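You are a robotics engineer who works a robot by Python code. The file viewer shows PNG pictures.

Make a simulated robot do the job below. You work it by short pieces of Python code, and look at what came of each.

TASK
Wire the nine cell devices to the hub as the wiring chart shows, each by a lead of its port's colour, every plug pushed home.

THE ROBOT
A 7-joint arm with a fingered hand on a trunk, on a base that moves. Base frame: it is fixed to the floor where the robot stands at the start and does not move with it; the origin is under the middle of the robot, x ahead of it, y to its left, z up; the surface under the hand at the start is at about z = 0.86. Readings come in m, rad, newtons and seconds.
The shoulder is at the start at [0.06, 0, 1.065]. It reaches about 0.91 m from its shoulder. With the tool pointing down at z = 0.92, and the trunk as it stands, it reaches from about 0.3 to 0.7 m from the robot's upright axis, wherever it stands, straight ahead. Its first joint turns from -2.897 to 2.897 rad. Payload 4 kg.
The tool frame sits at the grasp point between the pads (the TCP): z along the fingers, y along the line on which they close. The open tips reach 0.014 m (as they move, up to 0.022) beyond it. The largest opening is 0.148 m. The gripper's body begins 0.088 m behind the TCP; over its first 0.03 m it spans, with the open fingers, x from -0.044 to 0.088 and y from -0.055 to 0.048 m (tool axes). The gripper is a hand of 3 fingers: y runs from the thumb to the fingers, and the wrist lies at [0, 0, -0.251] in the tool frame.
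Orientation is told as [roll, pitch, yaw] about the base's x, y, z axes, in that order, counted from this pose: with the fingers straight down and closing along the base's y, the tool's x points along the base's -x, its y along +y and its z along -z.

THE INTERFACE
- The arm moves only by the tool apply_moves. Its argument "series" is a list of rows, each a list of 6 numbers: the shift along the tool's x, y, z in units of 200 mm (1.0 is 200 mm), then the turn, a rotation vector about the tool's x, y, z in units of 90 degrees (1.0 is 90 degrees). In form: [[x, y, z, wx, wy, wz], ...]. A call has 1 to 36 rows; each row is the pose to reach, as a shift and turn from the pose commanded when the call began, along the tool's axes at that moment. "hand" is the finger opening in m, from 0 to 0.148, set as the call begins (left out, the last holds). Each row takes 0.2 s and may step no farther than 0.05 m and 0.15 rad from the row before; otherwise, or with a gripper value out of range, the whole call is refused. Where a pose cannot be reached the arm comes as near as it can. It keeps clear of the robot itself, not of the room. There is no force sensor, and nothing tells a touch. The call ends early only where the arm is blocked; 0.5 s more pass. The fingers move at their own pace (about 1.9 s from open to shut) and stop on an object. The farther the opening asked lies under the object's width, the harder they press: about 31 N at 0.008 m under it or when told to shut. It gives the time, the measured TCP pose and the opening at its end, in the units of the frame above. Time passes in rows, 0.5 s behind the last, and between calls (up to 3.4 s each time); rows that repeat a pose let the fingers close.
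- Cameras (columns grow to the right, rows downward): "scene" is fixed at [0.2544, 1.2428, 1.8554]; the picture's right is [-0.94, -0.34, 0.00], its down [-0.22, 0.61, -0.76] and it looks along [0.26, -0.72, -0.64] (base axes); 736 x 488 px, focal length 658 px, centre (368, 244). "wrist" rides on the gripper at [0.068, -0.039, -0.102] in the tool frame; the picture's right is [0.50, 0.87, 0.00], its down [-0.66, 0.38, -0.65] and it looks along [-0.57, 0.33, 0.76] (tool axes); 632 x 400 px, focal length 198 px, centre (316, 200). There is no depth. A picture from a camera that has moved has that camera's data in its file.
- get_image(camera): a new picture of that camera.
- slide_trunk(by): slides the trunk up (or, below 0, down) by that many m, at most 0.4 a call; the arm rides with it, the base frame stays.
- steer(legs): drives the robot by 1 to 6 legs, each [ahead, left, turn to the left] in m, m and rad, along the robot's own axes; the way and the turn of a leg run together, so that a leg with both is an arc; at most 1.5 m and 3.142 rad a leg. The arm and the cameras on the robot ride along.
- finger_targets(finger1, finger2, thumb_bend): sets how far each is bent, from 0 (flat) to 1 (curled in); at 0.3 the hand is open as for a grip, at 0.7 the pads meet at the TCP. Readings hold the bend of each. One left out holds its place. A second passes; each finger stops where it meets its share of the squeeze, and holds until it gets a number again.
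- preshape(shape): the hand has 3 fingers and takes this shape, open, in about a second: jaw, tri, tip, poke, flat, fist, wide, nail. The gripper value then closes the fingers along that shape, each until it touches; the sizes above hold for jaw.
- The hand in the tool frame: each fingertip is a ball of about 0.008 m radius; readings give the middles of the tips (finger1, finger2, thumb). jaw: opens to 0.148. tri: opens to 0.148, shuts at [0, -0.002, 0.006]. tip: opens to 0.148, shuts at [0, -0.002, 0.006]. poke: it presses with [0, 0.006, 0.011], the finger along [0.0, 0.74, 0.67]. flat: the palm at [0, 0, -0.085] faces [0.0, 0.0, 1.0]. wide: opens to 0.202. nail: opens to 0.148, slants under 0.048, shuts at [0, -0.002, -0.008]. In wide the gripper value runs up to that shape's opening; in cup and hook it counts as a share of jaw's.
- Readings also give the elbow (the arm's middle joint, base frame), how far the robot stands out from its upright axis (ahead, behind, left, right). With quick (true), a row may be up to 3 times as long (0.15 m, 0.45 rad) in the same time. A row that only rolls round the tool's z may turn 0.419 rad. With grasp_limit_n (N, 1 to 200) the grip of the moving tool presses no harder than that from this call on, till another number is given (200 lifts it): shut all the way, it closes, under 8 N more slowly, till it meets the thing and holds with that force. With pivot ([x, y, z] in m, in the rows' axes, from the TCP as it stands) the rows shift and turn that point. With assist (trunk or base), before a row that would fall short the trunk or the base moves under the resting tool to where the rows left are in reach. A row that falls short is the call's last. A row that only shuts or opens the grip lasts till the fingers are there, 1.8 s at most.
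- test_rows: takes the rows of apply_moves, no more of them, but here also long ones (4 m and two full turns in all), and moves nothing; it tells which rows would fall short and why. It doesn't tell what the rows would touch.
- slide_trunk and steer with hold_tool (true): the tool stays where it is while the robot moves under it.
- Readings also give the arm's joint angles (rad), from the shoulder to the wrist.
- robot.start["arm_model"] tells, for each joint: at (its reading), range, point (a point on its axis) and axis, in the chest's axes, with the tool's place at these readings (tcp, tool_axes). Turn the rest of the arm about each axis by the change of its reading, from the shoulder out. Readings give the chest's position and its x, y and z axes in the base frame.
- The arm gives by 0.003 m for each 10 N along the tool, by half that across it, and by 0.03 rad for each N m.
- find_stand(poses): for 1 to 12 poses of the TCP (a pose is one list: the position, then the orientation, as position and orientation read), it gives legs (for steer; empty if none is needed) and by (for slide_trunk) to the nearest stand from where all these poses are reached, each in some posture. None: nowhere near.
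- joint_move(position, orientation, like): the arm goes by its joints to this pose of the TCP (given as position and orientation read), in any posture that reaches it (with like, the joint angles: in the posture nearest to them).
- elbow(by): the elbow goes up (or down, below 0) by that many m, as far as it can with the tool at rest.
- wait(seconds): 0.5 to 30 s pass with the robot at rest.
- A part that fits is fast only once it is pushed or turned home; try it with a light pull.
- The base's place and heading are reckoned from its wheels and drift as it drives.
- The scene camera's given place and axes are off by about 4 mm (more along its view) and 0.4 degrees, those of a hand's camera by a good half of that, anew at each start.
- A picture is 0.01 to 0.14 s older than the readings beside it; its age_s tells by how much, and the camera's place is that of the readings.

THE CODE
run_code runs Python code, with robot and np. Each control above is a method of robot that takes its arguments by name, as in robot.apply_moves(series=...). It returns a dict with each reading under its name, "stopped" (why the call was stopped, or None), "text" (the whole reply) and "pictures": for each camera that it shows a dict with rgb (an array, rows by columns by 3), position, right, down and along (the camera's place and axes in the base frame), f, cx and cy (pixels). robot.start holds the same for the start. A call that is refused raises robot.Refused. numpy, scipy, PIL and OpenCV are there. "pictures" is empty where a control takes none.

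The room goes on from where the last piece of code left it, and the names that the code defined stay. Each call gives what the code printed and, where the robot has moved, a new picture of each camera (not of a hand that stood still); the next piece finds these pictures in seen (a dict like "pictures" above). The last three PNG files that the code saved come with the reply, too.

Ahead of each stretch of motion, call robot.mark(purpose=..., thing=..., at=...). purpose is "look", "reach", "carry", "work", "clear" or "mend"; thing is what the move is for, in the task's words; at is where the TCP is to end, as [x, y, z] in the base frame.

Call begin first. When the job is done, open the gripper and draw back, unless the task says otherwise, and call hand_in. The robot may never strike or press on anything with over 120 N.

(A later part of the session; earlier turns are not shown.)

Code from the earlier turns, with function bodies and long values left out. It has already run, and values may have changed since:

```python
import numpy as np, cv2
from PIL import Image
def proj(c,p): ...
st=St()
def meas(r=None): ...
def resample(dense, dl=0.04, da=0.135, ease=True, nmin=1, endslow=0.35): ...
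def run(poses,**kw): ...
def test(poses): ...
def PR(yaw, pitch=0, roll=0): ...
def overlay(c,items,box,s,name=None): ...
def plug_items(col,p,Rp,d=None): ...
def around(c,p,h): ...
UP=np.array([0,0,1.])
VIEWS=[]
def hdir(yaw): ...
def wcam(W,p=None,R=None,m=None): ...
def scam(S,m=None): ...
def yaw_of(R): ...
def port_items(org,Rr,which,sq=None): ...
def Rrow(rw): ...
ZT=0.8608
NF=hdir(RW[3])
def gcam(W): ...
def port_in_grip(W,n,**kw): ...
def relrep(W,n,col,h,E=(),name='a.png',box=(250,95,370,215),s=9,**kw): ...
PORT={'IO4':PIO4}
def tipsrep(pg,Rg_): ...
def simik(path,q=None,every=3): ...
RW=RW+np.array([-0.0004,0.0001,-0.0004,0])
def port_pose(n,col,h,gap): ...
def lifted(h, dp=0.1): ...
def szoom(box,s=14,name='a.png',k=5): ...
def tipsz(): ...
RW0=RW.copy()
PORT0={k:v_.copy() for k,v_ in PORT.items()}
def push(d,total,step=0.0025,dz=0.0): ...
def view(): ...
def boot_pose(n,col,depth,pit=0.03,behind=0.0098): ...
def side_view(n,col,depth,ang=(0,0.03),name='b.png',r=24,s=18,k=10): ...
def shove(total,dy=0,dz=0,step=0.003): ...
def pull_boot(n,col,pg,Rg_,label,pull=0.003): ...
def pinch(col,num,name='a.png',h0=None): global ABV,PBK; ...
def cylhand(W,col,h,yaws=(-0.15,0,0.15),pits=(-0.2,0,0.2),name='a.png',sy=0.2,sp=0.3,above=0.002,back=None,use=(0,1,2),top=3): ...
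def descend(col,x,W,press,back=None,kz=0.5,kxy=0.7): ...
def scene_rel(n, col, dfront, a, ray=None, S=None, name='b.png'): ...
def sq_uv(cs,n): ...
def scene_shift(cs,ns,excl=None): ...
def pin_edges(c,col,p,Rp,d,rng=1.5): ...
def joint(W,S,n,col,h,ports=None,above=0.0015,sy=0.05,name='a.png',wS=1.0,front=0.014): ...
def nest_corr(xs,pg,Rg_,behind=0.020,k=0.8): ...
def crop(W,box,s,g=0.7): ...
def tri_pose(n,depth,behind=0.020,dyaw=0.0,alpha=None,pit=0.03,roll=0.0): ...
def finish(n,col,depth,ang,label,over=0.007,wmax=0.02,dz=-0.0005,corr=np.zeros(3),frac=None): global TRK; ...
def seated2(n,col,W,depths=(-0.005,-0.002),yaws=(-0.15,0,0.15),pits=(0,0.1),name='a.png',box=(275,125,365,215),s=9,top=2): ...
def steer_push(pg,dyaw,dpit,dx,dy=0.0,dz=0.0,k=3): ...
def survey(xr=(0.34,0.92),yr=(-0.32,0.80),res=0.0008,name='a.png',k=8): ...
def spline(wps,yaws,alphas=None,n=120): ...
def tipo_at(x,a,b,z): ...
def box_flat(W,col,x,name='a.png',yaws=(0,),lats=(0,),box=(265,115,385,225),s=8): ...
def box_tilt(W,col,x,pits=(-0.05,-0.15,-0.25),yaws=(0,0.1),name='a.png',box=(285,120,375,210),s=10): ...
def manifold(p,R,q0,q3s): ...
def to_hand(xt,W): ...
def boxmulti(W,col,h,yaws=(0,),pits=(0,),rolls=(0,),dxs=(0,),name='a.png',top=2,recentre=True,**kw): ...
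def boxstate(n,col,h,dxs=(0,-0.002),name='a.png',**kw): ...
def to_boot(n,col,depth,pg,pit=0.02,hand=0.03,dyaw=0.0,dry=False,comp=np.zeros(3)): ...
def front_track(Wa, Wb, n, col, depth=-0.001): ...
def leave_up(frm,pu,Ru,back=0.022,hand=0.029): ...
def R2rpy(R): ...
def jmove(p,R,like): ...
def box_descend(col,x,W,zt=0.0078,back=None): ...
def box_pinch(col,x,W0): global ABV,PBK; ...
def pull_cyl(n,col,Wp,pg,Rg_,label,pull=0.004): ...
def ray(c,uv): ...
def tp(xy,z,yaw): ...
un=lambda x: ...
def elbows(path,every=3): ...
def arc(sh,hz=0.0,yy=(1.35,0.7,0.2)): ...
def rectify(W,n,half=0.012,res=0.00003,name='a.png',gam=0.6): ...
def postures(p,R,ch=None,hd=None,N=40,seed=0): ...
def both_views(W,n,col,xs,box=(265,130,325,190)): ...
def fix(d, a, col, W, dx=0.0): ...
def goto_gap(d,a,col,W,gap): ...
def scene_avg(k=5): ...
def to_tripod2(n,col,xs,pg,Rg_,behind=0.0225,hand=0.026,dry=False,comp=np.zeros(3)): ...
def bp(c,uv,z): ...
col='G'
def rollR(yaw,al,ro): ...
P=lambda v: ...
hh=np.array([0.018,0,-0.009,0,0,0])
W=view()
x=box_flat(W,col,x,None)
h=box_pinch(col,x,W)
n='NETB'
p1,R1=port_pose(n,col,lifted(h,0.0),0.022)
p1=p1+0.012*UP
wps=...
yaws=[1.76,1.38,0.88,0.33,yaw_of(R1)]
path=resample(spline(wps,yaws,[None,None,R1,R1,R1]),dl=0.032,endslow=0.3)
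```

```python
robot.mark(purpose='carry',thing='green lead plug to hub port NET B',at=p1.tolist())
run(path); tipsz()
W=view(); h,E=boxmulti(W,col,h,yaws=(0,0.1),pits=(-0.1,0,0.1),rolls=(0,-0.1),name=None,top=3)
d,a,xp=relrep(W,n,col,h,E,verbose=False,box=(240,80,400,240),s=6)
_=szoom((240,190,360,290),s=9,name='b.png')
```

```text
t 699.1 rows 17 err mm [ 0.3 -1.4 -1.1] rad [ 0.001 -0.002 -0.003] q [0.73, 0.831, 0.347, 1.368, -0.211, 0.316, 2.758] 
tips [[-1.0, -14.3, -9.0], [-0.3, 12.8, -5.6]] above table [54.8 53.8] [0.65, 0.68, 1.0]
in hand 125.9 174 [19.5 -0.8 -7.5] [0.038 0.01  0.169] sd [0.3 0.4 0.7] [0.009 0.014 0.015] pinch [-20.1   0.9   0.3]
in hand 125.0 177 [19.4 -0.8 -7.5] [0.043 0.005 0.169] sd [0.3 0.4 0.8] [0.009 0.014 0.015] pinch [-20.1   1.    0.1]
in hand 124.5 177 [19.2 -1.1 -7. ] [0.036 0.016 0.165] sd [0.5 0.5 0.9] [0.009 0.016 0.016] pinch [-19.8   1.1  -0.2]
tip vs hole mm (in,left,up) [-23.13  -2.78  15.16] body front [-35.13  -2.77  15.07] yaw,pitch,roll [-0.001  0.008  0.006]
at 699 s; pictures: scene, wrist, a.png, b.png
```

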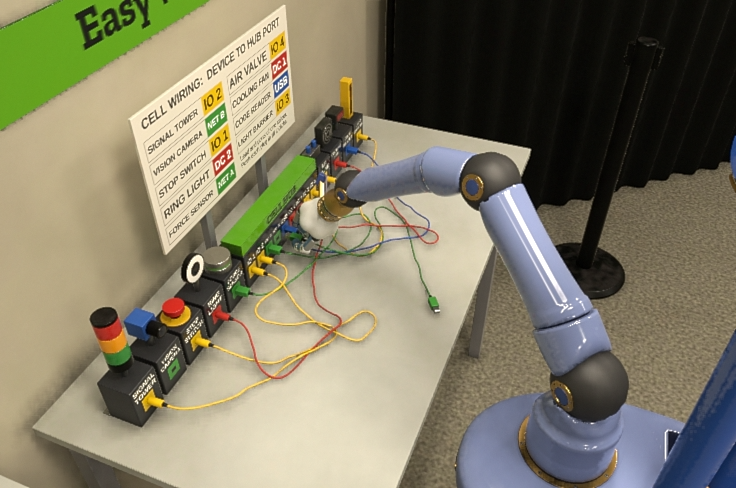

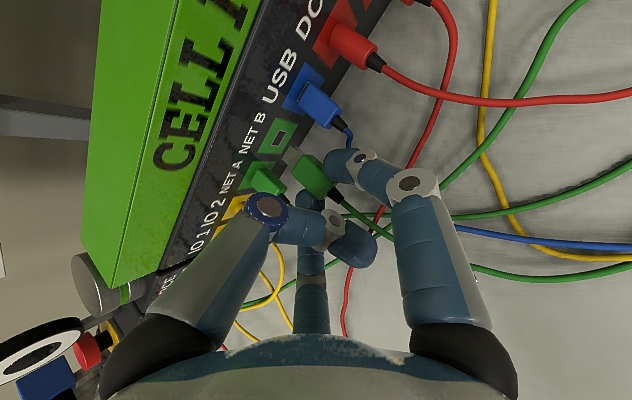

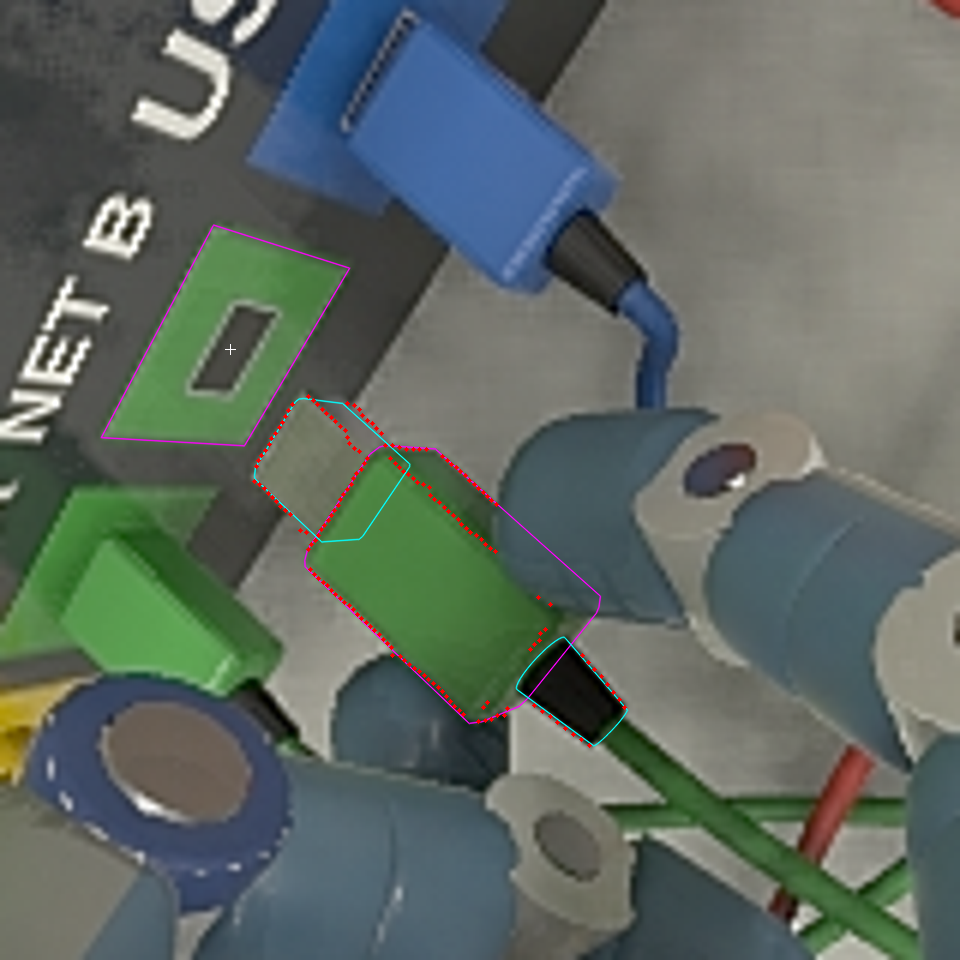

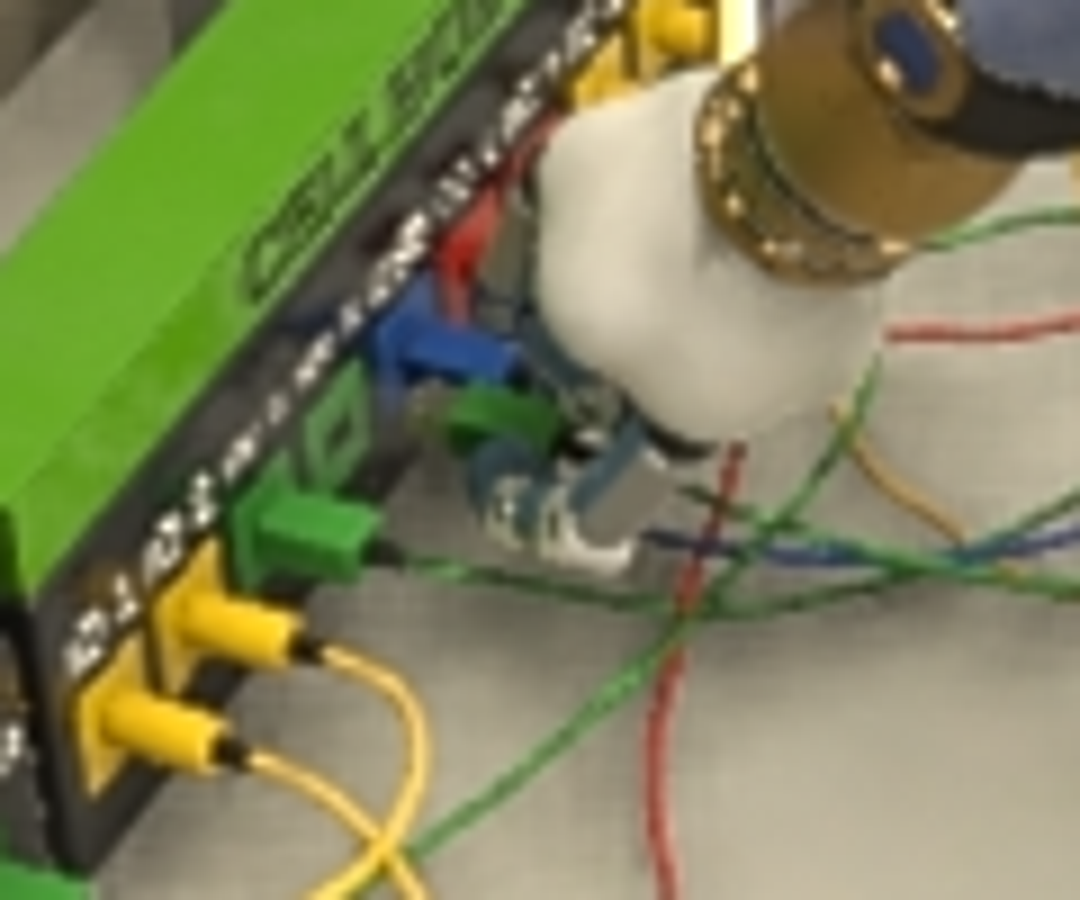

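```python
def crop_port(V,nn,r=22,s=12):
    c=wcam(V); pg,Rg_,_,_=port_in_grip(V,nn,verbose=False); cg=gcam(V); uv=proj(cg,pg[None])[0]; b=[int(uv[0]-r),int(uv[1]-r),int(uv[0]+r),int(uv[1]+r)]
    return np.array(Image.fromarray((255*(V['rgb']/255.)**0.7).astype(np.uint8)).crop(b).resize((2*r*s,2*r*s),Image.BICUBIC))
kw=dict(depths=(-0.003,-0.001,0),yaws=(-0.05,0.05),pits=(0,0.05),name=None,top=1)
seated2('USB','B',W,**kw); seated2('NETA','G',W,**kw)
for i,V in enumerate(VIEWS):
    r=V['read']; p=np.array(r['position'])
    if 'cmd' in V:
        nn=min(PORT,key=lambda k:np.linalg.norm(PORT[k]-p))
        if nn in('USB','reader','DC1') and np.linalg.norm(PORT[nn]-p)<0.09: print(i,round(r['t'],1),nn,r['bend'],(Rrow(RW).T@(V['cmd'][0]-PORT[nn])*1e3).round(0))
Image.fromarray(np.hstack([crop_port(W,'USB'),crop_port(W,'NETA')])).save('a.png')
```

```text
USB front -2.6 yaw,pitch [-0.05   0.135] sd 0.3 [0.008 0.054] n 89 score 60.5
NETA front -0.1 yaw,pitch [-0.064  0.153] sd 0.4 [0.034 0.057] n 53 score 38.1
154 311.8 USB [0.67, 0.64, 1.0] [-48.  -8.  11.]
155 315.1 USB [0.67, 0.64, 1.0] [-40.  -8.  10.]
156 318.9 USB [0.67, 0.63, 0.99] [-33. -10.   9.]
157 319.6 USB [0.68, 0.64, 0.99] [-29. -10.   9.]
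158 319.6 USB [0.68, 0.64, 0.99] [-29. -10.   9.]
159 321.6 USB [0.62, 0.64, 1.0] [-29. -10.   9.]
160 321.6 USB [0.62, 0.64, 1.0] [-29. -10.   9.]
161 323.9 USB [0.62, 0.62, 1.0] [-67.  -5.  15.]
162 325.1 USB [0.62, 0.62, 1.0] [-54. -16. -22.]
163 326.2 USB [0.7, 0.68, 1.0] [-54. -16. -22.]
164 328.0 USB [0.7, 0.68, 1.0] [-43.  -4.   4.]
165 329.0 USB [0.7, 0.68, 1.0] [-34.  -6.   3.]
166 330.3 USB [0.69, 0.67, 1.0] [-25.  -6.   3.]
167 331.2 USB [0.68, 0.67, 1.0] [-22.  -6.   6.]
168 331.8 USB [0.68, 0.67, 1.0] [-20.  -5.   6.]
169 333.0 USB [0.62, 0.62, 1.0] [-20.  -5.   6.]
170 336.6 USB [0.62, 0.62, 0.61] [-51.  -5.   0.]
171 339.8 USB [0.69, 0.7, 0.71] [-39.  -5.  -1.]
172 340.4 USB [0.69, 0.69, 0.71] [-38.  -6.   3.]
173 341.0 USB [0.69, 0.69, 0.71] [-34.  -6.   3.]
174 341.9 USB [0.69, 0.7, 0.7] [-51.  -5.   4.]
210 412.2 DC1 [0.67, 0.67, 1.0] [-47.  -4.  10.]
211 413.3 DC1 [0.67, 0.67, 1.0] [-35.  -4.  10.]
212 414.6 DC1 [0.67, 0.67, 1.0] [-28.  -5.  11.]
213 415.7 DC1 [0.67, 0.68, 1.0] [-26.  -4.  13.]
214 415.7 DC1 [0.67, 0.68, 1.0] [-26.  -4.  13.]
215 416.7 DC1 [0.67, 0.69, 1.0] [-27.  -4.  16.]
216 417.6 DC1 [0.7, 0.71, 1.0] [-24.  -3.  17.]
217 417.6 DC1 [0.7, 0.71, 1.0] [-24.  -3.  17.]
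218 420.4 DC1 [0.63, 0.62, 0.63] [-38.  -2.  -2.]
219 420.4 DC1 [0.63, 0.62, 0.63] [-38.  -2.  -2.]
220 423.5 DC1 [0.64, 0.64, 1.0] [-64.  -7.  33.]
221 425.4 DC1 [0.65, 0.66, 1.0] [-53.   6. -26.]
222 426.2 DC1 [0.71, 0.72, 1.0] [-53.   6. -26.]
223 428.8 DC1 [0.64, 0.64, 1.0] [-70.  13. -21.]
224 430.2 DC1 [0.63, 0.63, 1.0] [-59. -13. -25.]
225 431.6 DC1 [0.64, 0.65, 1.0] [-55. -17. -25.]
226 433.3 DC1 [0.68, 0.67, 1.0] [-55. -17. -25.]
227 435.5 DC1 [0.68, 0.67, 1.0] [-47.  -5.   6.]
228 436.3 DC1 [0.68, 0.67, 1.0] [-34.  -1.  13.]
229 437.7 DC1 [0.68, 0.67, 1.0] [-32.  -4.   9.]
230 438.7 DC1 [0.68, 0.67, 1.0] [-29.  -3.  10.]
231 439.7 DC1 [0.68, 0.67, 1.0] [-28.  -6.   6.]
232 440.7 DC1 [0.68, 0.67, 1.0] [-24.  -6.   6.]
233 441.9 DC1 [0.66, 0.66, 1.0] [-24.  -6.   6.]
234 444.8 DC1 [0.63, 0.63, 0.62] [-54.  -4.  -1.]
235 445.9 DC1 [0.68, 0.68, 0.68] [-52.  -5.  -1.]
236 447.5 DC1 [0.7, 0.71, 0.7] [-42.  -5.   3.]
237 448.9 DC1 [0.64, 0.63, 0.63] [-52.  -5.   3.]
238 450.2 DC1 [0.62, 0.63, 0.63] [-39.  -6.  -3.]
239 451.3 DC1 [0.68, 0.67, 0.67] [-38.  -5.  -3.]
240 452.3 DC1 [0.68, 0.68, 0.67] [-36.  -5.   1.]
241 453.3 DC1 [0.68, 0.68, 0.67] [-24.  -5.   2.]
242 454.0 DC1 [0.68, 0.68, 0.67] [-34.  -4.   3.]
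249 478.7 reader [0.68, 0.65, 1.0] [-49.  -7.   8.]
250 479.8 reader [0.68, 0.65, 1.0] [-35.  -9.   8.]
251 481.0 reader [0.68, 0.65, 1.0] [-36. -11.   7.]
252 482.2 reader [0.68, 0.64, 1.0] [-30. -10.   7.]
253 483.4 reader [0.68, 0.64, 1.0] [-29. -10.   7.]
254 484.2 reader [0.68, 0.65, 1.0] [-24. -10.   8.]
255 485.1 reader [0.62, 0.62, 1.0] [-24. -10.   8.]
256 487.2 reader [0.63, 0.63, 0.63] [-56.  -7.  -0.]
257 488.3 reader [0.69, 0.68, 0.7] [-55.  -5.   2.]
258 490.3 reader [0.71, 0.7, 0.71] [-38.  -7.   3.]
259 491.2 reader [0.72, 0.76, 0.73] [-51.  -7.   4.]
260 491.2 reader [0.72, 0.76, 0.73] [-51.  -7.   4.]
261 492.1 reader [0.76, 0.81, 0.92] [-57.  -0.  15.]
262 504.8 reader [0.61, 0.61, 0.61] [-66.  -6.  23.]
263 505.9 reader [0.61, 0.63, 0.63] [-50. -13.  -0.]
264 508.8 reader [0.69, 0.69, 0.7] [-49.  -5.   2.]
265 510.1 reader [0.7, 0.69, 0.7] [-38.  -5.   2.]
266 511.0 reader [0.69, 0.69, 0.7] [-50.  -5.   2.]
267 511.9 reader [0.62, 0.62, 0.61] [-56.  -5.   5.]
at 699 s; pictures: a.png
```

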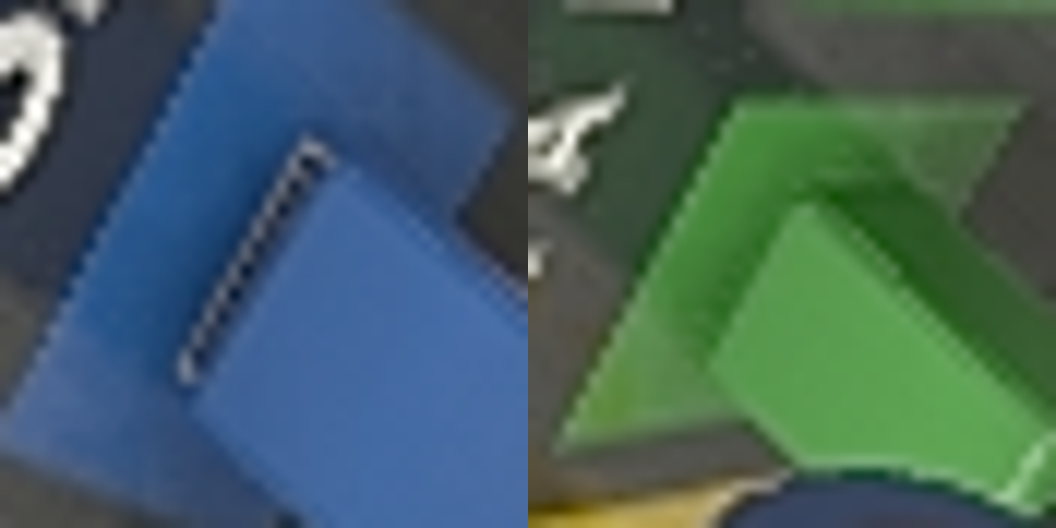

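```python
ims=[]
for i in [190,191,192,193,194,195,196,197,198,199,210,212,218,220,227,231,234,238,242,243,292,326,328,332]:
    V=VIEWS[i]
    try:
        c=wcam(V); Pn=PORT[ 'USB']; uv=proj(c,Pn[None])[0]; dist=np.linalg.norm(np.array(c['position'])-Pn)
        print(i,round(V['read']['t']),uv.round(0),round(dist,2),end=' ')
        if 25<uv[0]<600 and 25<uv[1]<375 and dist<0.3 and i>=210:
            seated2('USB','B',V,**kw); ims.append((i,crop_port(V,'USB',r=24,s=7)))
        else: print()
    except Exception as e: print('err',str(e)[:50])
from PIL import ImageDraw
tiles=[]
for i,im in ims:
    I=Image.fromarray(im); ImageDraw.Draw(I).text((4,4),str(i),fill=(255,255,0)); tiles.append(np.array(I))
while len(tiles)%4: tiles.append(np.zeros_like(tiles[0]))
Image.fromarray(np.vstack([np.hstack(tiles[k:k+4]) for k in range(0,len(tiles),4)])).save('a.png')
```

```text
190 380 [-1068.  -218.] 0.32 
191 380 [-1068.  -218.] 0.32 
192 382 [-461.  -56.] 0.32 
193 382 [-461.  -56.] 0.32 
194 382 [-461.  -56.] 0.32 
195 383 [-433.  -54.] 0.32 
196 386 [ 461. -277.] 0.16 
197 387 [ 493. -243.] 0.16 
198 389 [ 532. -251.] 0.15 
199 390 [ 578. -225.] 0.15 
210 412 [253. 178.] 0.17 USB front -1.0 yaw,pitch [ 0.026 -0.004] sd 0.4 [0.041 0.048] n 51 score 40.5
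212 415 [268. 193.] 0.17 USB front -0.7 yaw,pitch [-0.027  0.046] sd 0.7 [0.072 0.084] n 24 score 20.9
218 420 [280. 186.] 0.18 USB front -1.1 yaw,pitch [-0.003  0.126] sd 0.6 [0.044 0.033] n 50 score 39.6
220 424 [266. 171.] 0.2 USB front -1.5 yaw,pitch [0.03  0.028] sd 0.5 [0.032 0.044] n 63 score 53.0
227 436 [250. 182.] 0.17 USB front -3.1 yaw,pitch [0.181 0.056] sd 0.5 [0.039 0.053] n 45 score 37.1
231 440 [265. 198.] 0.16 USB front -2.8 yaw,pitch [0.065 0.144] sd 0.6 [0.079 0.096] n 15 score 14.3
234 445 [278. 179.] 0.19 USB front -3.2 yaw,pitch [-0.107  0.09 ] sd 1.0 [0.058 0.036] n 39 score 31.0
238 450 [276. 191.] 0.18 USB front -3.3 yaw,pitch [-0.058  0.065] sd 0.6 [0.037 0.021] n 58 score 49.0
242 454 [280. 195.] 0.17 USB front -4.7 yaw,pitch [ 0.026 -0.01 ] sd 1.4 [0.082 0.06 ] n 36 score 26.6
243 460 [ 190. -429.] 0.3 
292 554 [386.  -6.] 0.3 
326 623 [ 381. -116.] 0.14 
328 625 [449. -98.] 0.13 
332 632 [431. -60.] 0.14
at 699 s; pictures: a.png
```

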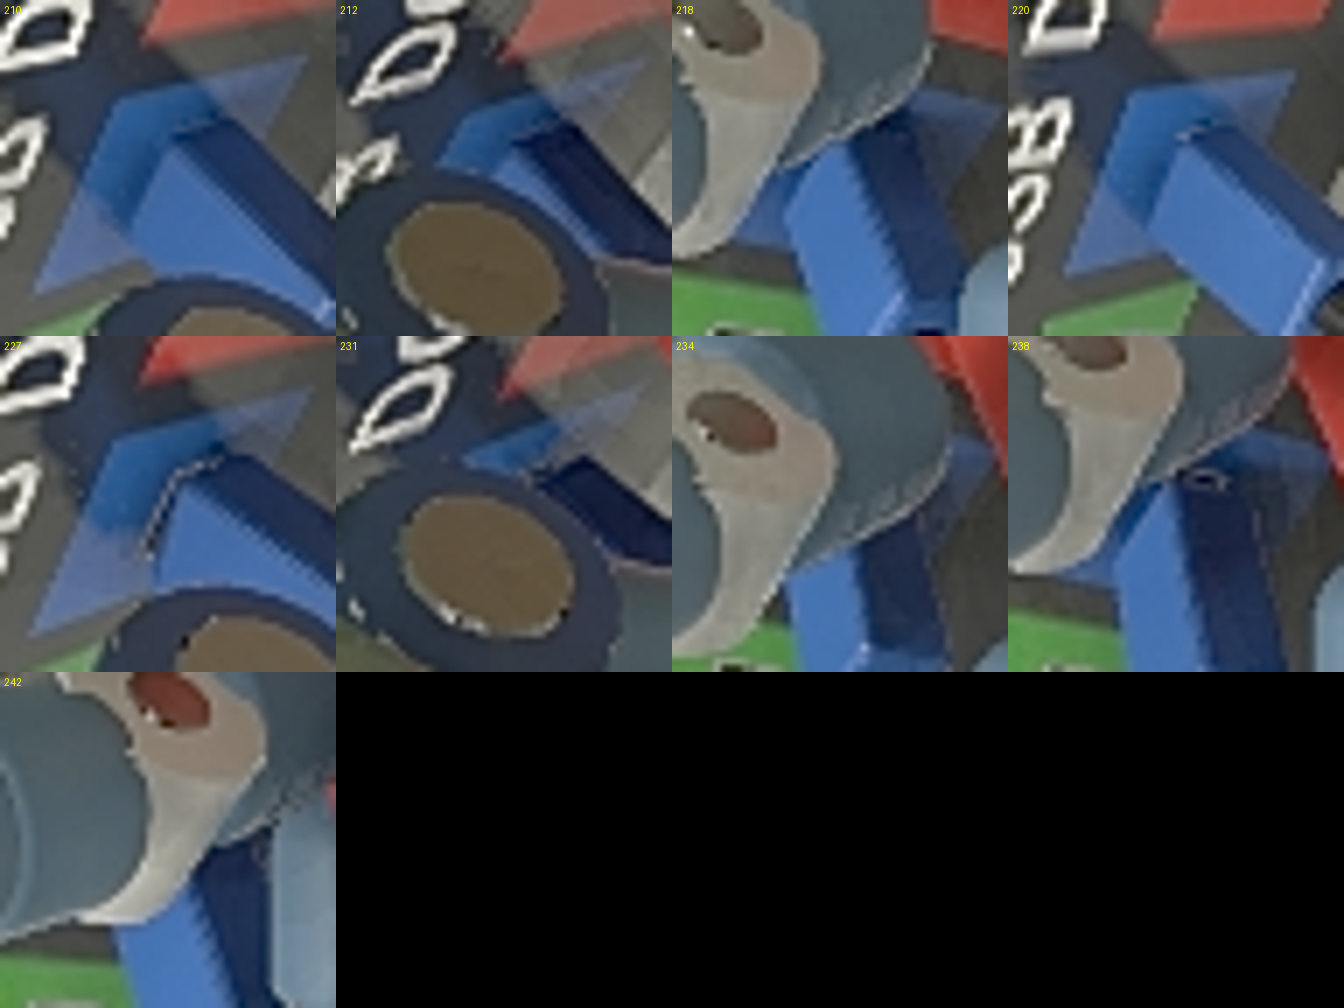

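```python
d=np.array([-0.0225,-0.0021,0.0140]); a=np.array([0.0,0.005,0.0])
pl,Rl=fix(d,a,col,W,dx=-d[0]-0.003); dv=Rrow(RW).T@(pl-st.p)
path=[(st.p+Rrow(RW)@(dv*[a_,b_,b_]),Rl) for a_,b_ in ((0.35,0.45),(0.68,0.85),(0.92,1),(1,1))]
r=test(path+[(pl+0.012*NF,Rl)])
if 'every row is in reach' in r['text']:
    run(path)
    W=view(); h,E=boxmulti(W,col,h,yaws=(0,),pits=(-0.05,0.05),dxs=(0,0.001),name=None,top=3); tipsz()
    S=scene_avg(); hA,dA,aA=joint(W,S,n,col,h,wS=0.0); hB,dB,aB=joint(W,S,n,col,h,wS=1.0)
    d,a,xp=relrep(W,n,col,h,E,verbose=False,box=(260,115,370,215),s=8)
```

```text
every row is in reach
fingertips at the last pose, as now bent (base frame): [[0.819, 0.225, 0.903], [0.821, 0.253, 0.901], [0.775, 0.246, 0.921]]
t 700.5 rows 4 err mm [ 0.1 -0.7  0.5] rad [-0.001  0.001 -0.002] q [0.637, 0.883, 0.246, 1.279, -0.075, 0.339, 2.67] 
in hand 118.9 178 [18.6 -1.2 -7.7] [0.04  0.041 0.12 ] sd [0.3 0.5 0.8] [0.009 0.015 0.016] pinch [-20.6  -0.    0.9]
in hand 118.1 179 [18.6 -1.2 -7.6] [0.041 0.041 0.122] sd [0.4 0.5 0.8] [0.009 0.015 0.016] pinch [-20.6   0.    0.9]
in hand 117.5 179 [18.6 -1.2 -7.6] [0.041 0.04  0.122] sd [0.4 0.5 0.8] [0.009 0.015 0.016] pinch [-20.6   0.    0.9]
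tips [[-1.7, -16.4, -9.6], [-2.3, 12.1, -5.6]] above table [42.3 41.5] [0.65, 0.68, 1.0]
joint [18.7 -1.3 -7.5] [ 0.014  0.085  0.137 -0.174] sd [0.3 0.4 0.6] [0.013 0.022 0.037 0.119] pinch [-20.6  -0.3   1.7] scene shift px [-4.05 11.34  5.13] n 104 144
tip vs hole mm (in,left,up) [-5.97  0.31  2.22] body front [-17.94   0.45   1.32] yaw,pitch,roll [-0.012  0.075 -0.031]
joint [18.8 -1.5 -7.1] [ 0.026  0.06   0.171 -0.194] sd [0.2 0.2 0.3] [0.011 0.019 0.031 0.107] pinch [-20.8   0.    0.8] scene shift px [-4.05 11.34  5.13] n 104 144
tip vs hole mm (in,left,up) [-5.88  0.26  2.25] body front [-17.87   0.31   1.68] yaw,pitch,roll [-0.004  0.048  0.002]
tip vs hole mm (in,left,up) [-6.03  0.57  1.42] body front [-18.03   0.5    1.1 ] yaw,pitch,roll [ 0.006  0.026 -0.048]
at 700 s; pictures: scene, wrist, b.png, a.png
```

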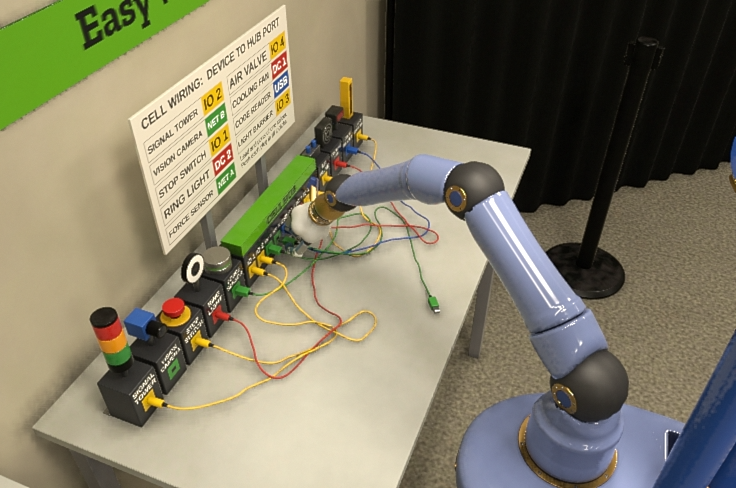

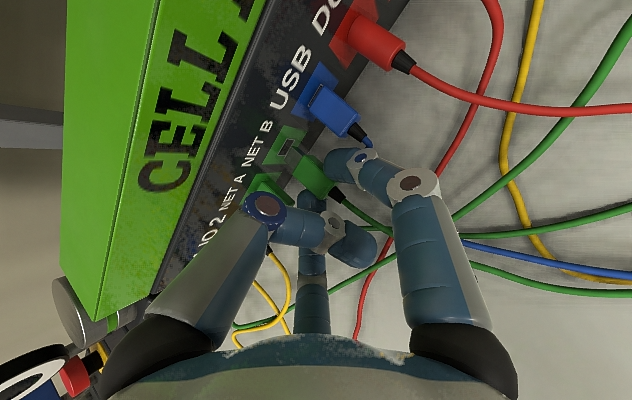

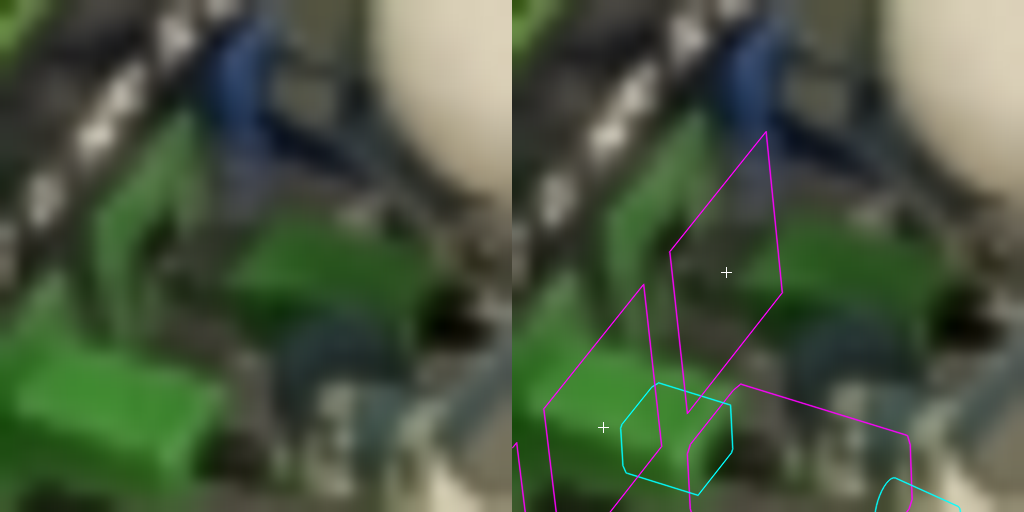

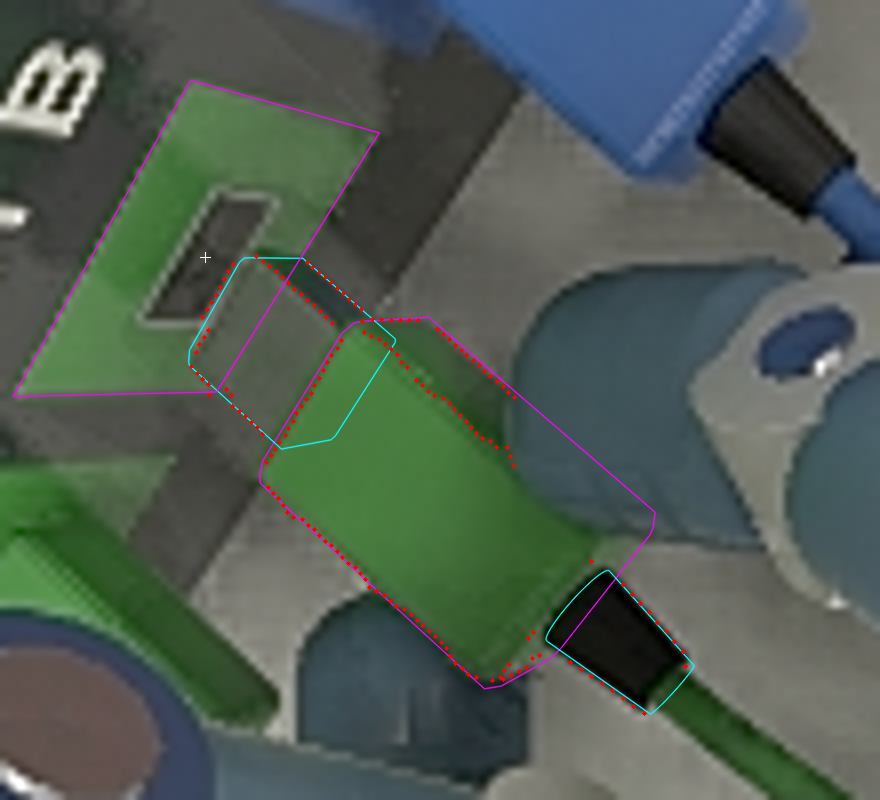

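```python
pg,Rg_,_,og=port_in_grip(W,n,verbose=False); c=gcam(W); cs=dict(scam(S)); cs['rgb']=(255*(cs['rgb']/255.)**0.65).astype(np.uint8); cs['cx']-=0.1; cs['cy']-=0.4
Rq=Rrow(RW0); ray=Rg_.T@(h[:3]-np.array(c['position'])); ray/=np.linalg.norm(ray); print('ray',ray.round(2))
bx=around(cs,PORT0[n]-0.016*Rq[:,0],17); tiles=[np.array(overlay(cs,[],bx,15))]
for t in (0,0.002):
    tiles.append(np.array(overlay(cs,plug_items(col,PORT0[n]+Rq@(Rg_.T@(h[:3]-pg)+t*ray),Rq@Rg_.T@PR(*h[3:]))+port_items(RW0[:3],Rq,[n,'NETA'])+plug_items('G',PORT0['NETA']-0.0005*Rq[:,0],Rq@PR(0,0.05)),bx,15)))
Image.fromarray(np.hstack(tiles)).save('a.png')
print('lag',((-Rg_.T@pg-Rrow(RW).T@(st.p-PORT[n]))*1e3).round(1)); tipsrep(pg,Rg_)
for i in (180,181,182):
    V=VIEWS[i]; hh_,E_=boxmulti(V,'G',hh,(0,),(0,0.1),dxs=(0,0.003),name=None,top=1); relrep(V,'force','G',hh_,name=None,verbose=False)
for i in (183,184,185): seated2('force','G',VIEWS[i],depths=(-0.008,-0.005),name=None,top=1)
```

```text
ray [ 0.38  0.32 -0.87]
lag [-1.7 -0.3  0.6]
tips vs port [[-38.9, -14.0, 1.9], [-38.4, 14.8, 1.0], [-82.6, 8.6, 21.0]] [0.65, 0.68, 1.0] 0.0368
in hand 128.5 174 [ 19.9  -0.1 -10.8] [ 0.04  -0.009  0.   ] sd [0.3 0.4 0.7] [0.007 0.011 0.015] pinch [-20.9   0.3   2.3]
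tip vs hole mm (in,left,up) [-11.83   1.59  -1.16] body front [-23.82   1.23  -1.  ] yaw,pitch,roll [ 0.03  -0.014  0.001]
in hand 106.5 166 [ 19.9   0.3 -11.4] [ 0.049 -0.012 -0.033] sd [0.3 0.4 0.8] [0.008 0.013 0.02 ] pinch [-21.    0.    2.8]
tip vs hole mm (in,left,up) [-3.29  0.06 -0.67] body front [-15.29  -0.03  -0.62] yaw,pitch,roll [ 0.008 -0.004 -0.034]
in hand 82.4 147 [ 17.9  -0.7 -11.7] [0.007 0.01  0.059] sd [0.3 0.5 0.9] [0.01  0.016 0.024] pinch [-20.1   0.1   2.7]
tip vs hole mm (in,left,up) [ 10.63   7.07 -28.62] body front [ -1.33   6.13 -28.8 ] yaw,pitch,roll [0.079 0.015 0.054]
force front -5.0 yaw,pitch [0.101 0.112] sd 0.2 [0.017 0.026] n 46 score 28.9
force front -5.3 yaw,pitch [-0.055  0.063] sd 0.2 [0.017 0.027] n 64 score 46.2
force front -5.3 yaw,pitch [-0.013  0.067] sd 0.2 [0.013 0.023] n 91 score 64.8
at 700 s; pictures: a.png
```

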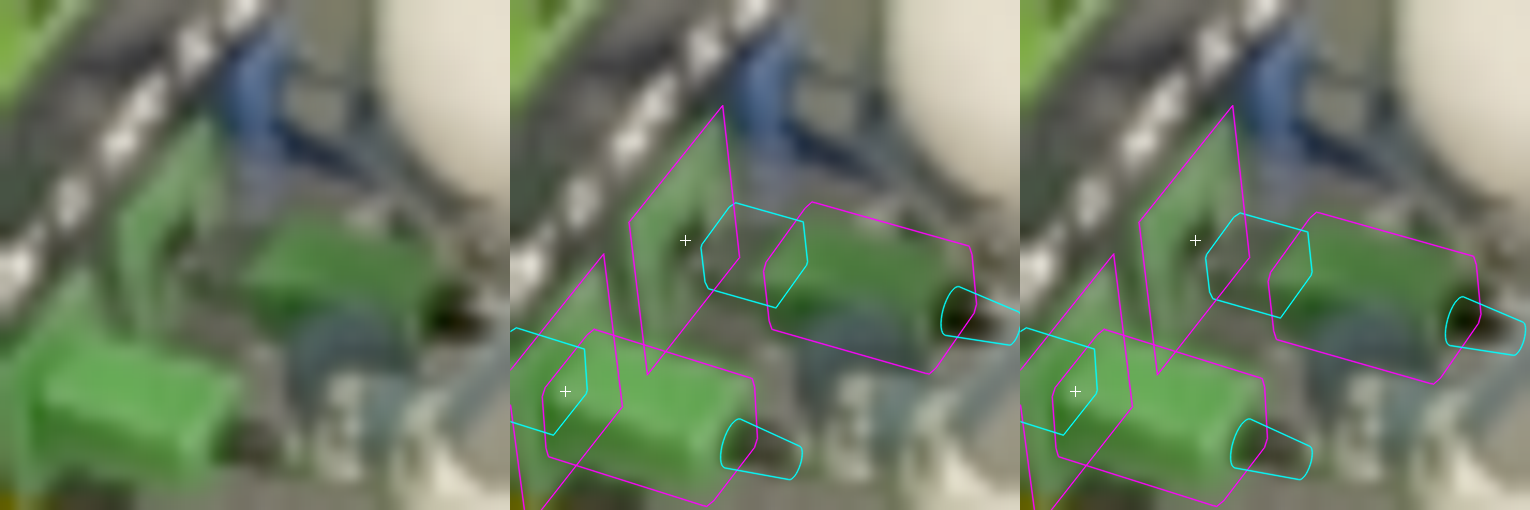

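```python
d=np.array([-0.0056,0.0009,0.0005])
robot.mark(purpose='work',thing='push the green plug into hub port NET B',at=(st.p+0.011*NF).tolist())
push(d,0.011,step=0.003)
W=view(); xs,pg,Rg_=seated2(n,col,W,depths=(-0.012,-0.009,-0.007),yaws=(-0.05,0.05),top=3); tipsrep(pg,Rg_); both_views(W,n,col,xs)
print('lag',((-Rg_.T@pg-Rrow(RW).T@(st.p-PORT[n]))*1e3).round(1)); _=seated2('USB','B',W,**kw)
```

```text
t 701.6 rows 5 err mm [-3.1 -0.9 -0.3] rad [-0.002  0.005 -0.002] q [0.62, 0.915, 0.236, 1.218, -0.073, 0.37, 2.674] 
NETB front -9.3 yaw,pitch [0.062 0.034] sd 0.3 [0.012 0.031] n 75 score 53.2
NETB front -9.5 yaw,pitch [0.042 0.082] sd 0.2 [0.01  0.025] n 76 score 48.9
NETB front -9.6 yaw,pitch [0.043 0.078] sd 0.2 [0.011 0.026] n 74 score 48.7
tips vs port [[-30.1, -15.8, 1.4], [-29.8, 12.1, -1.0], [-72.2, 6.0, 21.0]] [0.64, 0.68, 1.0] 0.0367
lag [-3.2 -1.3  0.8]
USB front -3.1 yaw,pitch [-0.039  0.092] sd 0.2 [0.006 0.034] n 89 score 68.3
at 702 s; pictures: scene, wrist, a.png, b.png
```

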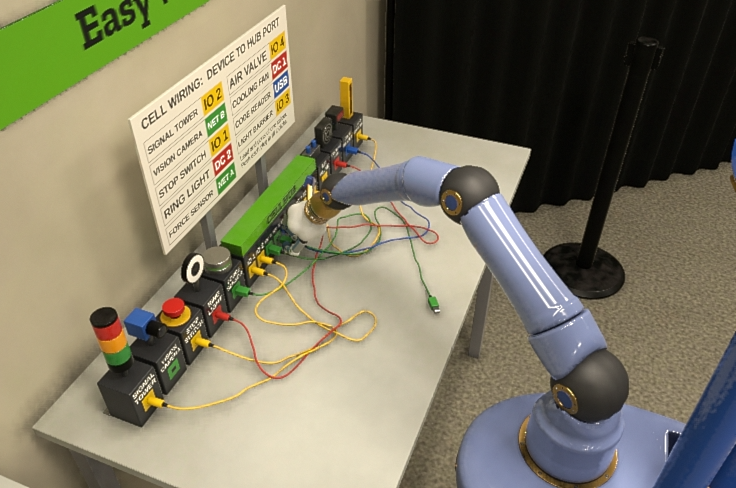

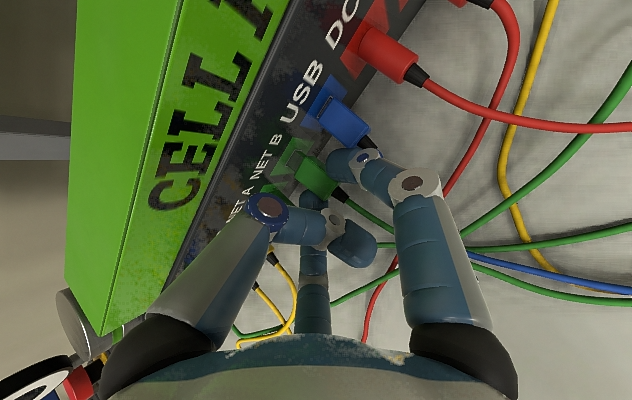

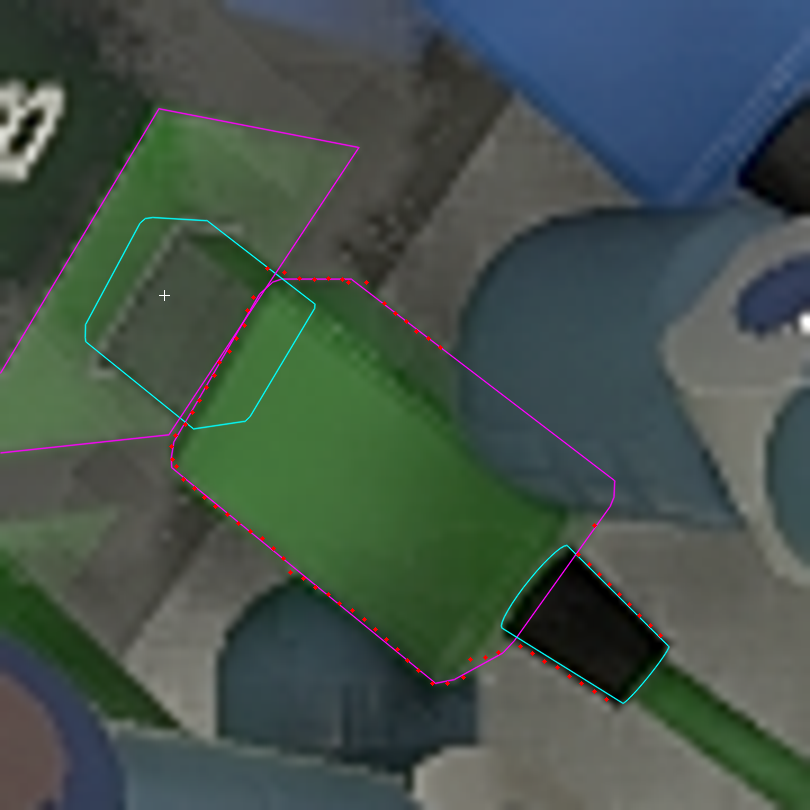

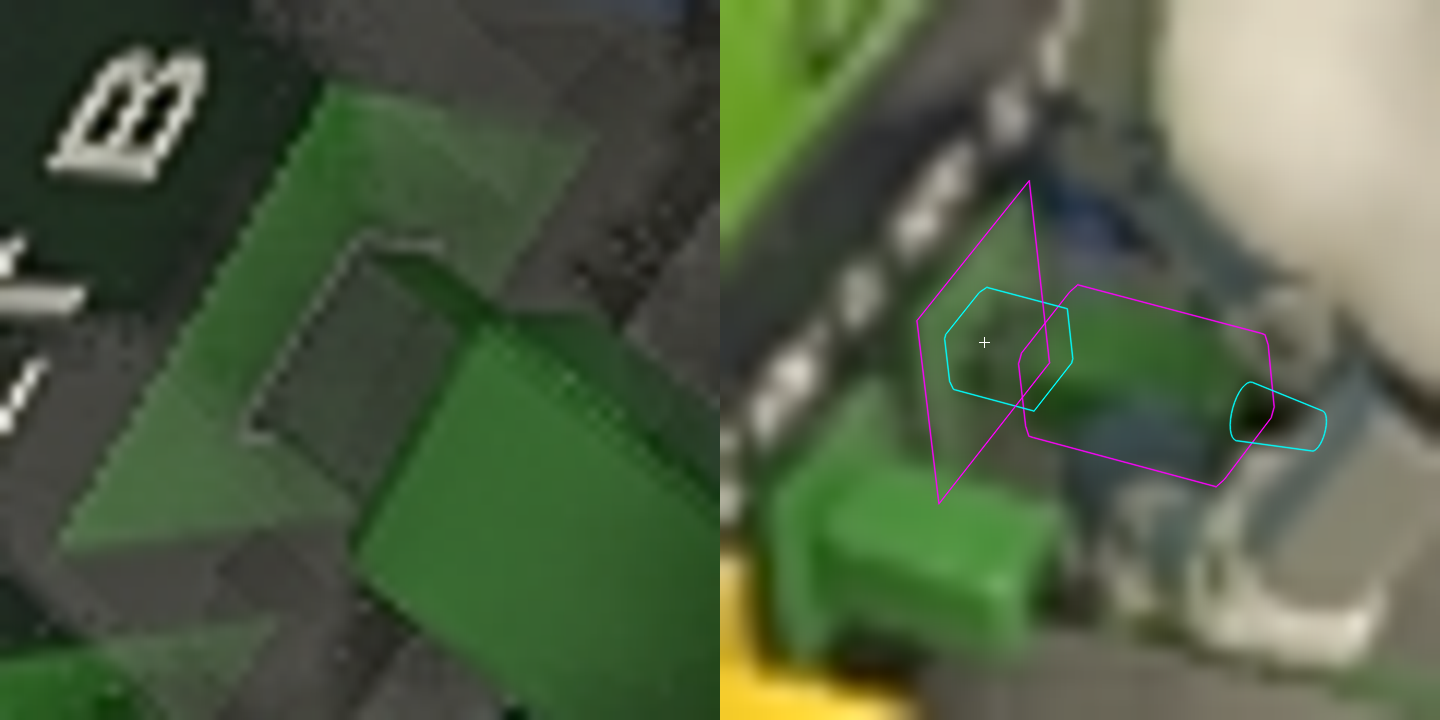

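```python
shove(0.005,dy=0.0016,dz=0.0008,step=0.0025)
W=view(); xs,pg,Rg_=seated2(n,col,W,depths=(-0.009,-0.007,-0.005),yaws=(-0.05,0.05),top=3); tipsrep(pg,Rg_)
print('lag',((-Rg_.T@pg-Rrow(RW).T@(st.p-PORT[n]))*1e3).round(1)); _=seated2('USB','B',W,**kw)
```

```text
t 702.5 rows 2 err mm [-4.2 -2.7  1.1] rad [-0.002  0.006 -0.003] q [0.609, 0.923, 0.227, 1.194, -0.073, 0.386, 2.679] 
NETB front -6.2 yaw,pitch [0.019 0.133] sd 0.3 [0.016 0.04 ] n 66 score 49.6
NETB front -5.9 yaw,pitch [0.006 0.167] sd 0.2 [0.011 0.023] n 68 score 49.4
NETB front -7.7 yaw,pitch [ 0.085 -0.024] sd 0.5 [0.016 0.046] n 70 score 48.7
tips vs port [[-26.9, -16.1, 1.7], [-27.0, 12.3, 0.3], [-69.5, 7.4, 22.3]] [0.64, 0.68, 1.0] 0.0368
lag [-4.2 -2.   1.8]
USB front -3.2 yaw,pitch [-0.037  0.098] sd 0.2 [0.006 0.031] n 83 score 63.0
at 702 s; pictures: scene, wrist, a.png
```

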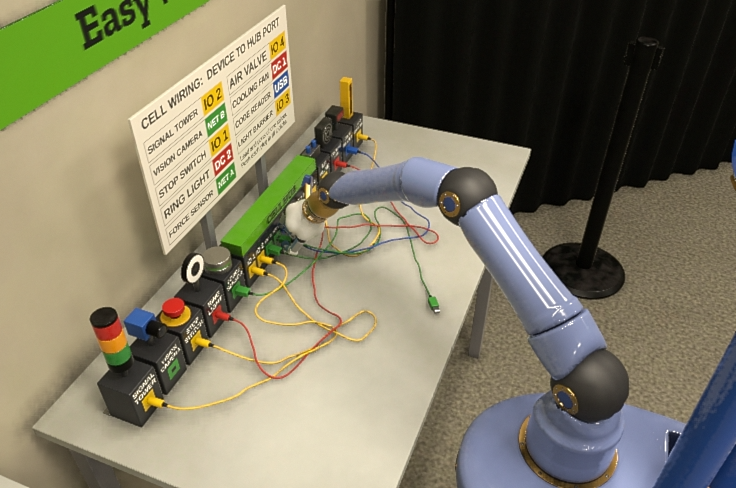

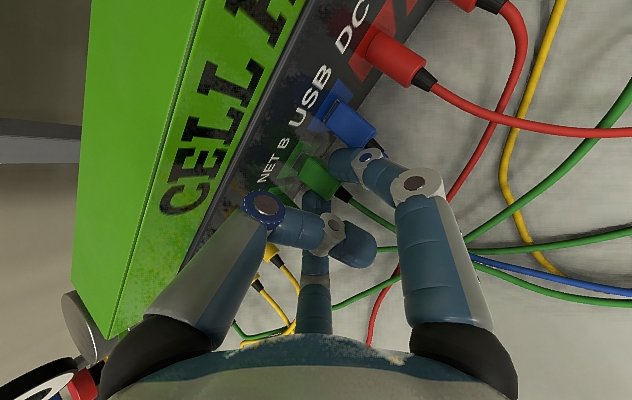

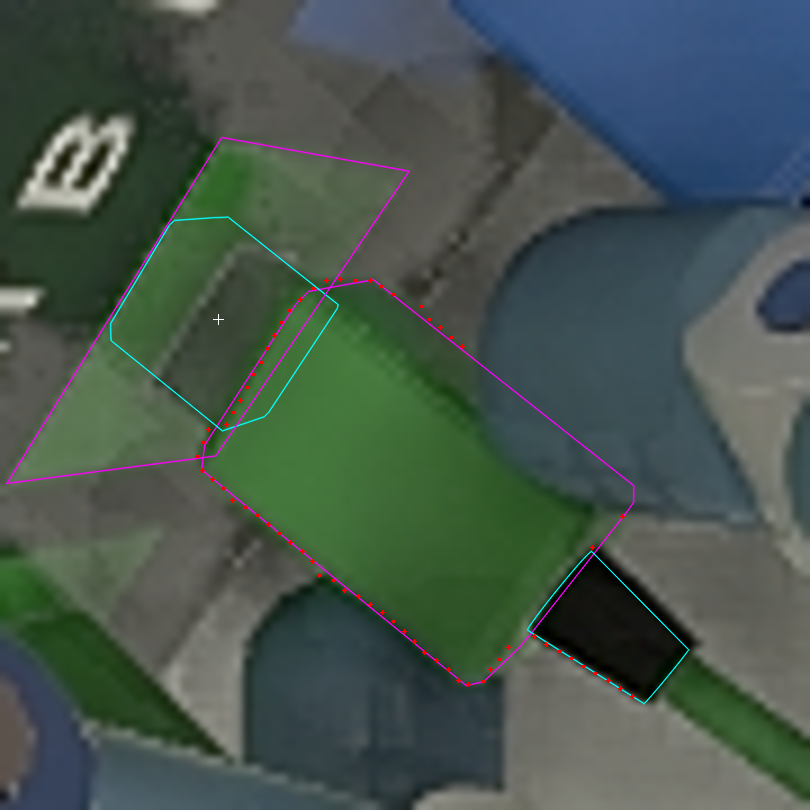

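```python
run([(st.p+Rrow(RW)@np.array([-0.0028,-0.001,0.0012]),st.R)])
st.last=robot.finger_targets(finger1=0.612,finger2=0.652)
W=view(); xs,pg,Rg_=seated2(n,col,W,depths=(-0.009,-0.007,-0.005),yaws=(-0.05,0.05),top=3); tipsrep(pg,Rg_)
print('lag',((-Rg_.T@pg-Rrow(RW).T@(st.p-PORT[n]))*1e3).round(1)); _=seated2('USB','B',W,**kw)
_=side_view('NETA','G',-0.0005,ang=(0,0.05),r=30,s=14)
```

```text
t 703.2 rows 1 err mm [-2.  -1.8  0.3] rad [-0.005  0.003 -0.002] q [0.613, 0.918, 0.229, 1.204, -0.072, 0.377, 2.677] 
NETB front -8.1 yaw,pitch [ 0.095 -0.082] sd 0.5 [0.015 0.047] n 67 score 49.8
NETB front -6.5 yaw,pitch [0.047 0.068] sd 0.2 [0.012 0.027] n 78 score 45.6
NETB front -6.5 yaw,pitch [0.047 0.068] sd 0.2 [0.011 0.026] n 78 score 45.3
tips vs port [[-24.0, -15.1, 1.1], [-24.4, 17.4, -1.1], [-69.5, 8.3, 21.7]] [0.63, 0.66, 1.0] 0.0397
lag [-1.3 -0.1  0.3]
USB front -3.4 yaw,pitch [0.107 0.099] sd 0.2 [0.005 0.042] n 95 score 67.7
at 705 s; pictures: scene, wrist, a.png, b.png
```

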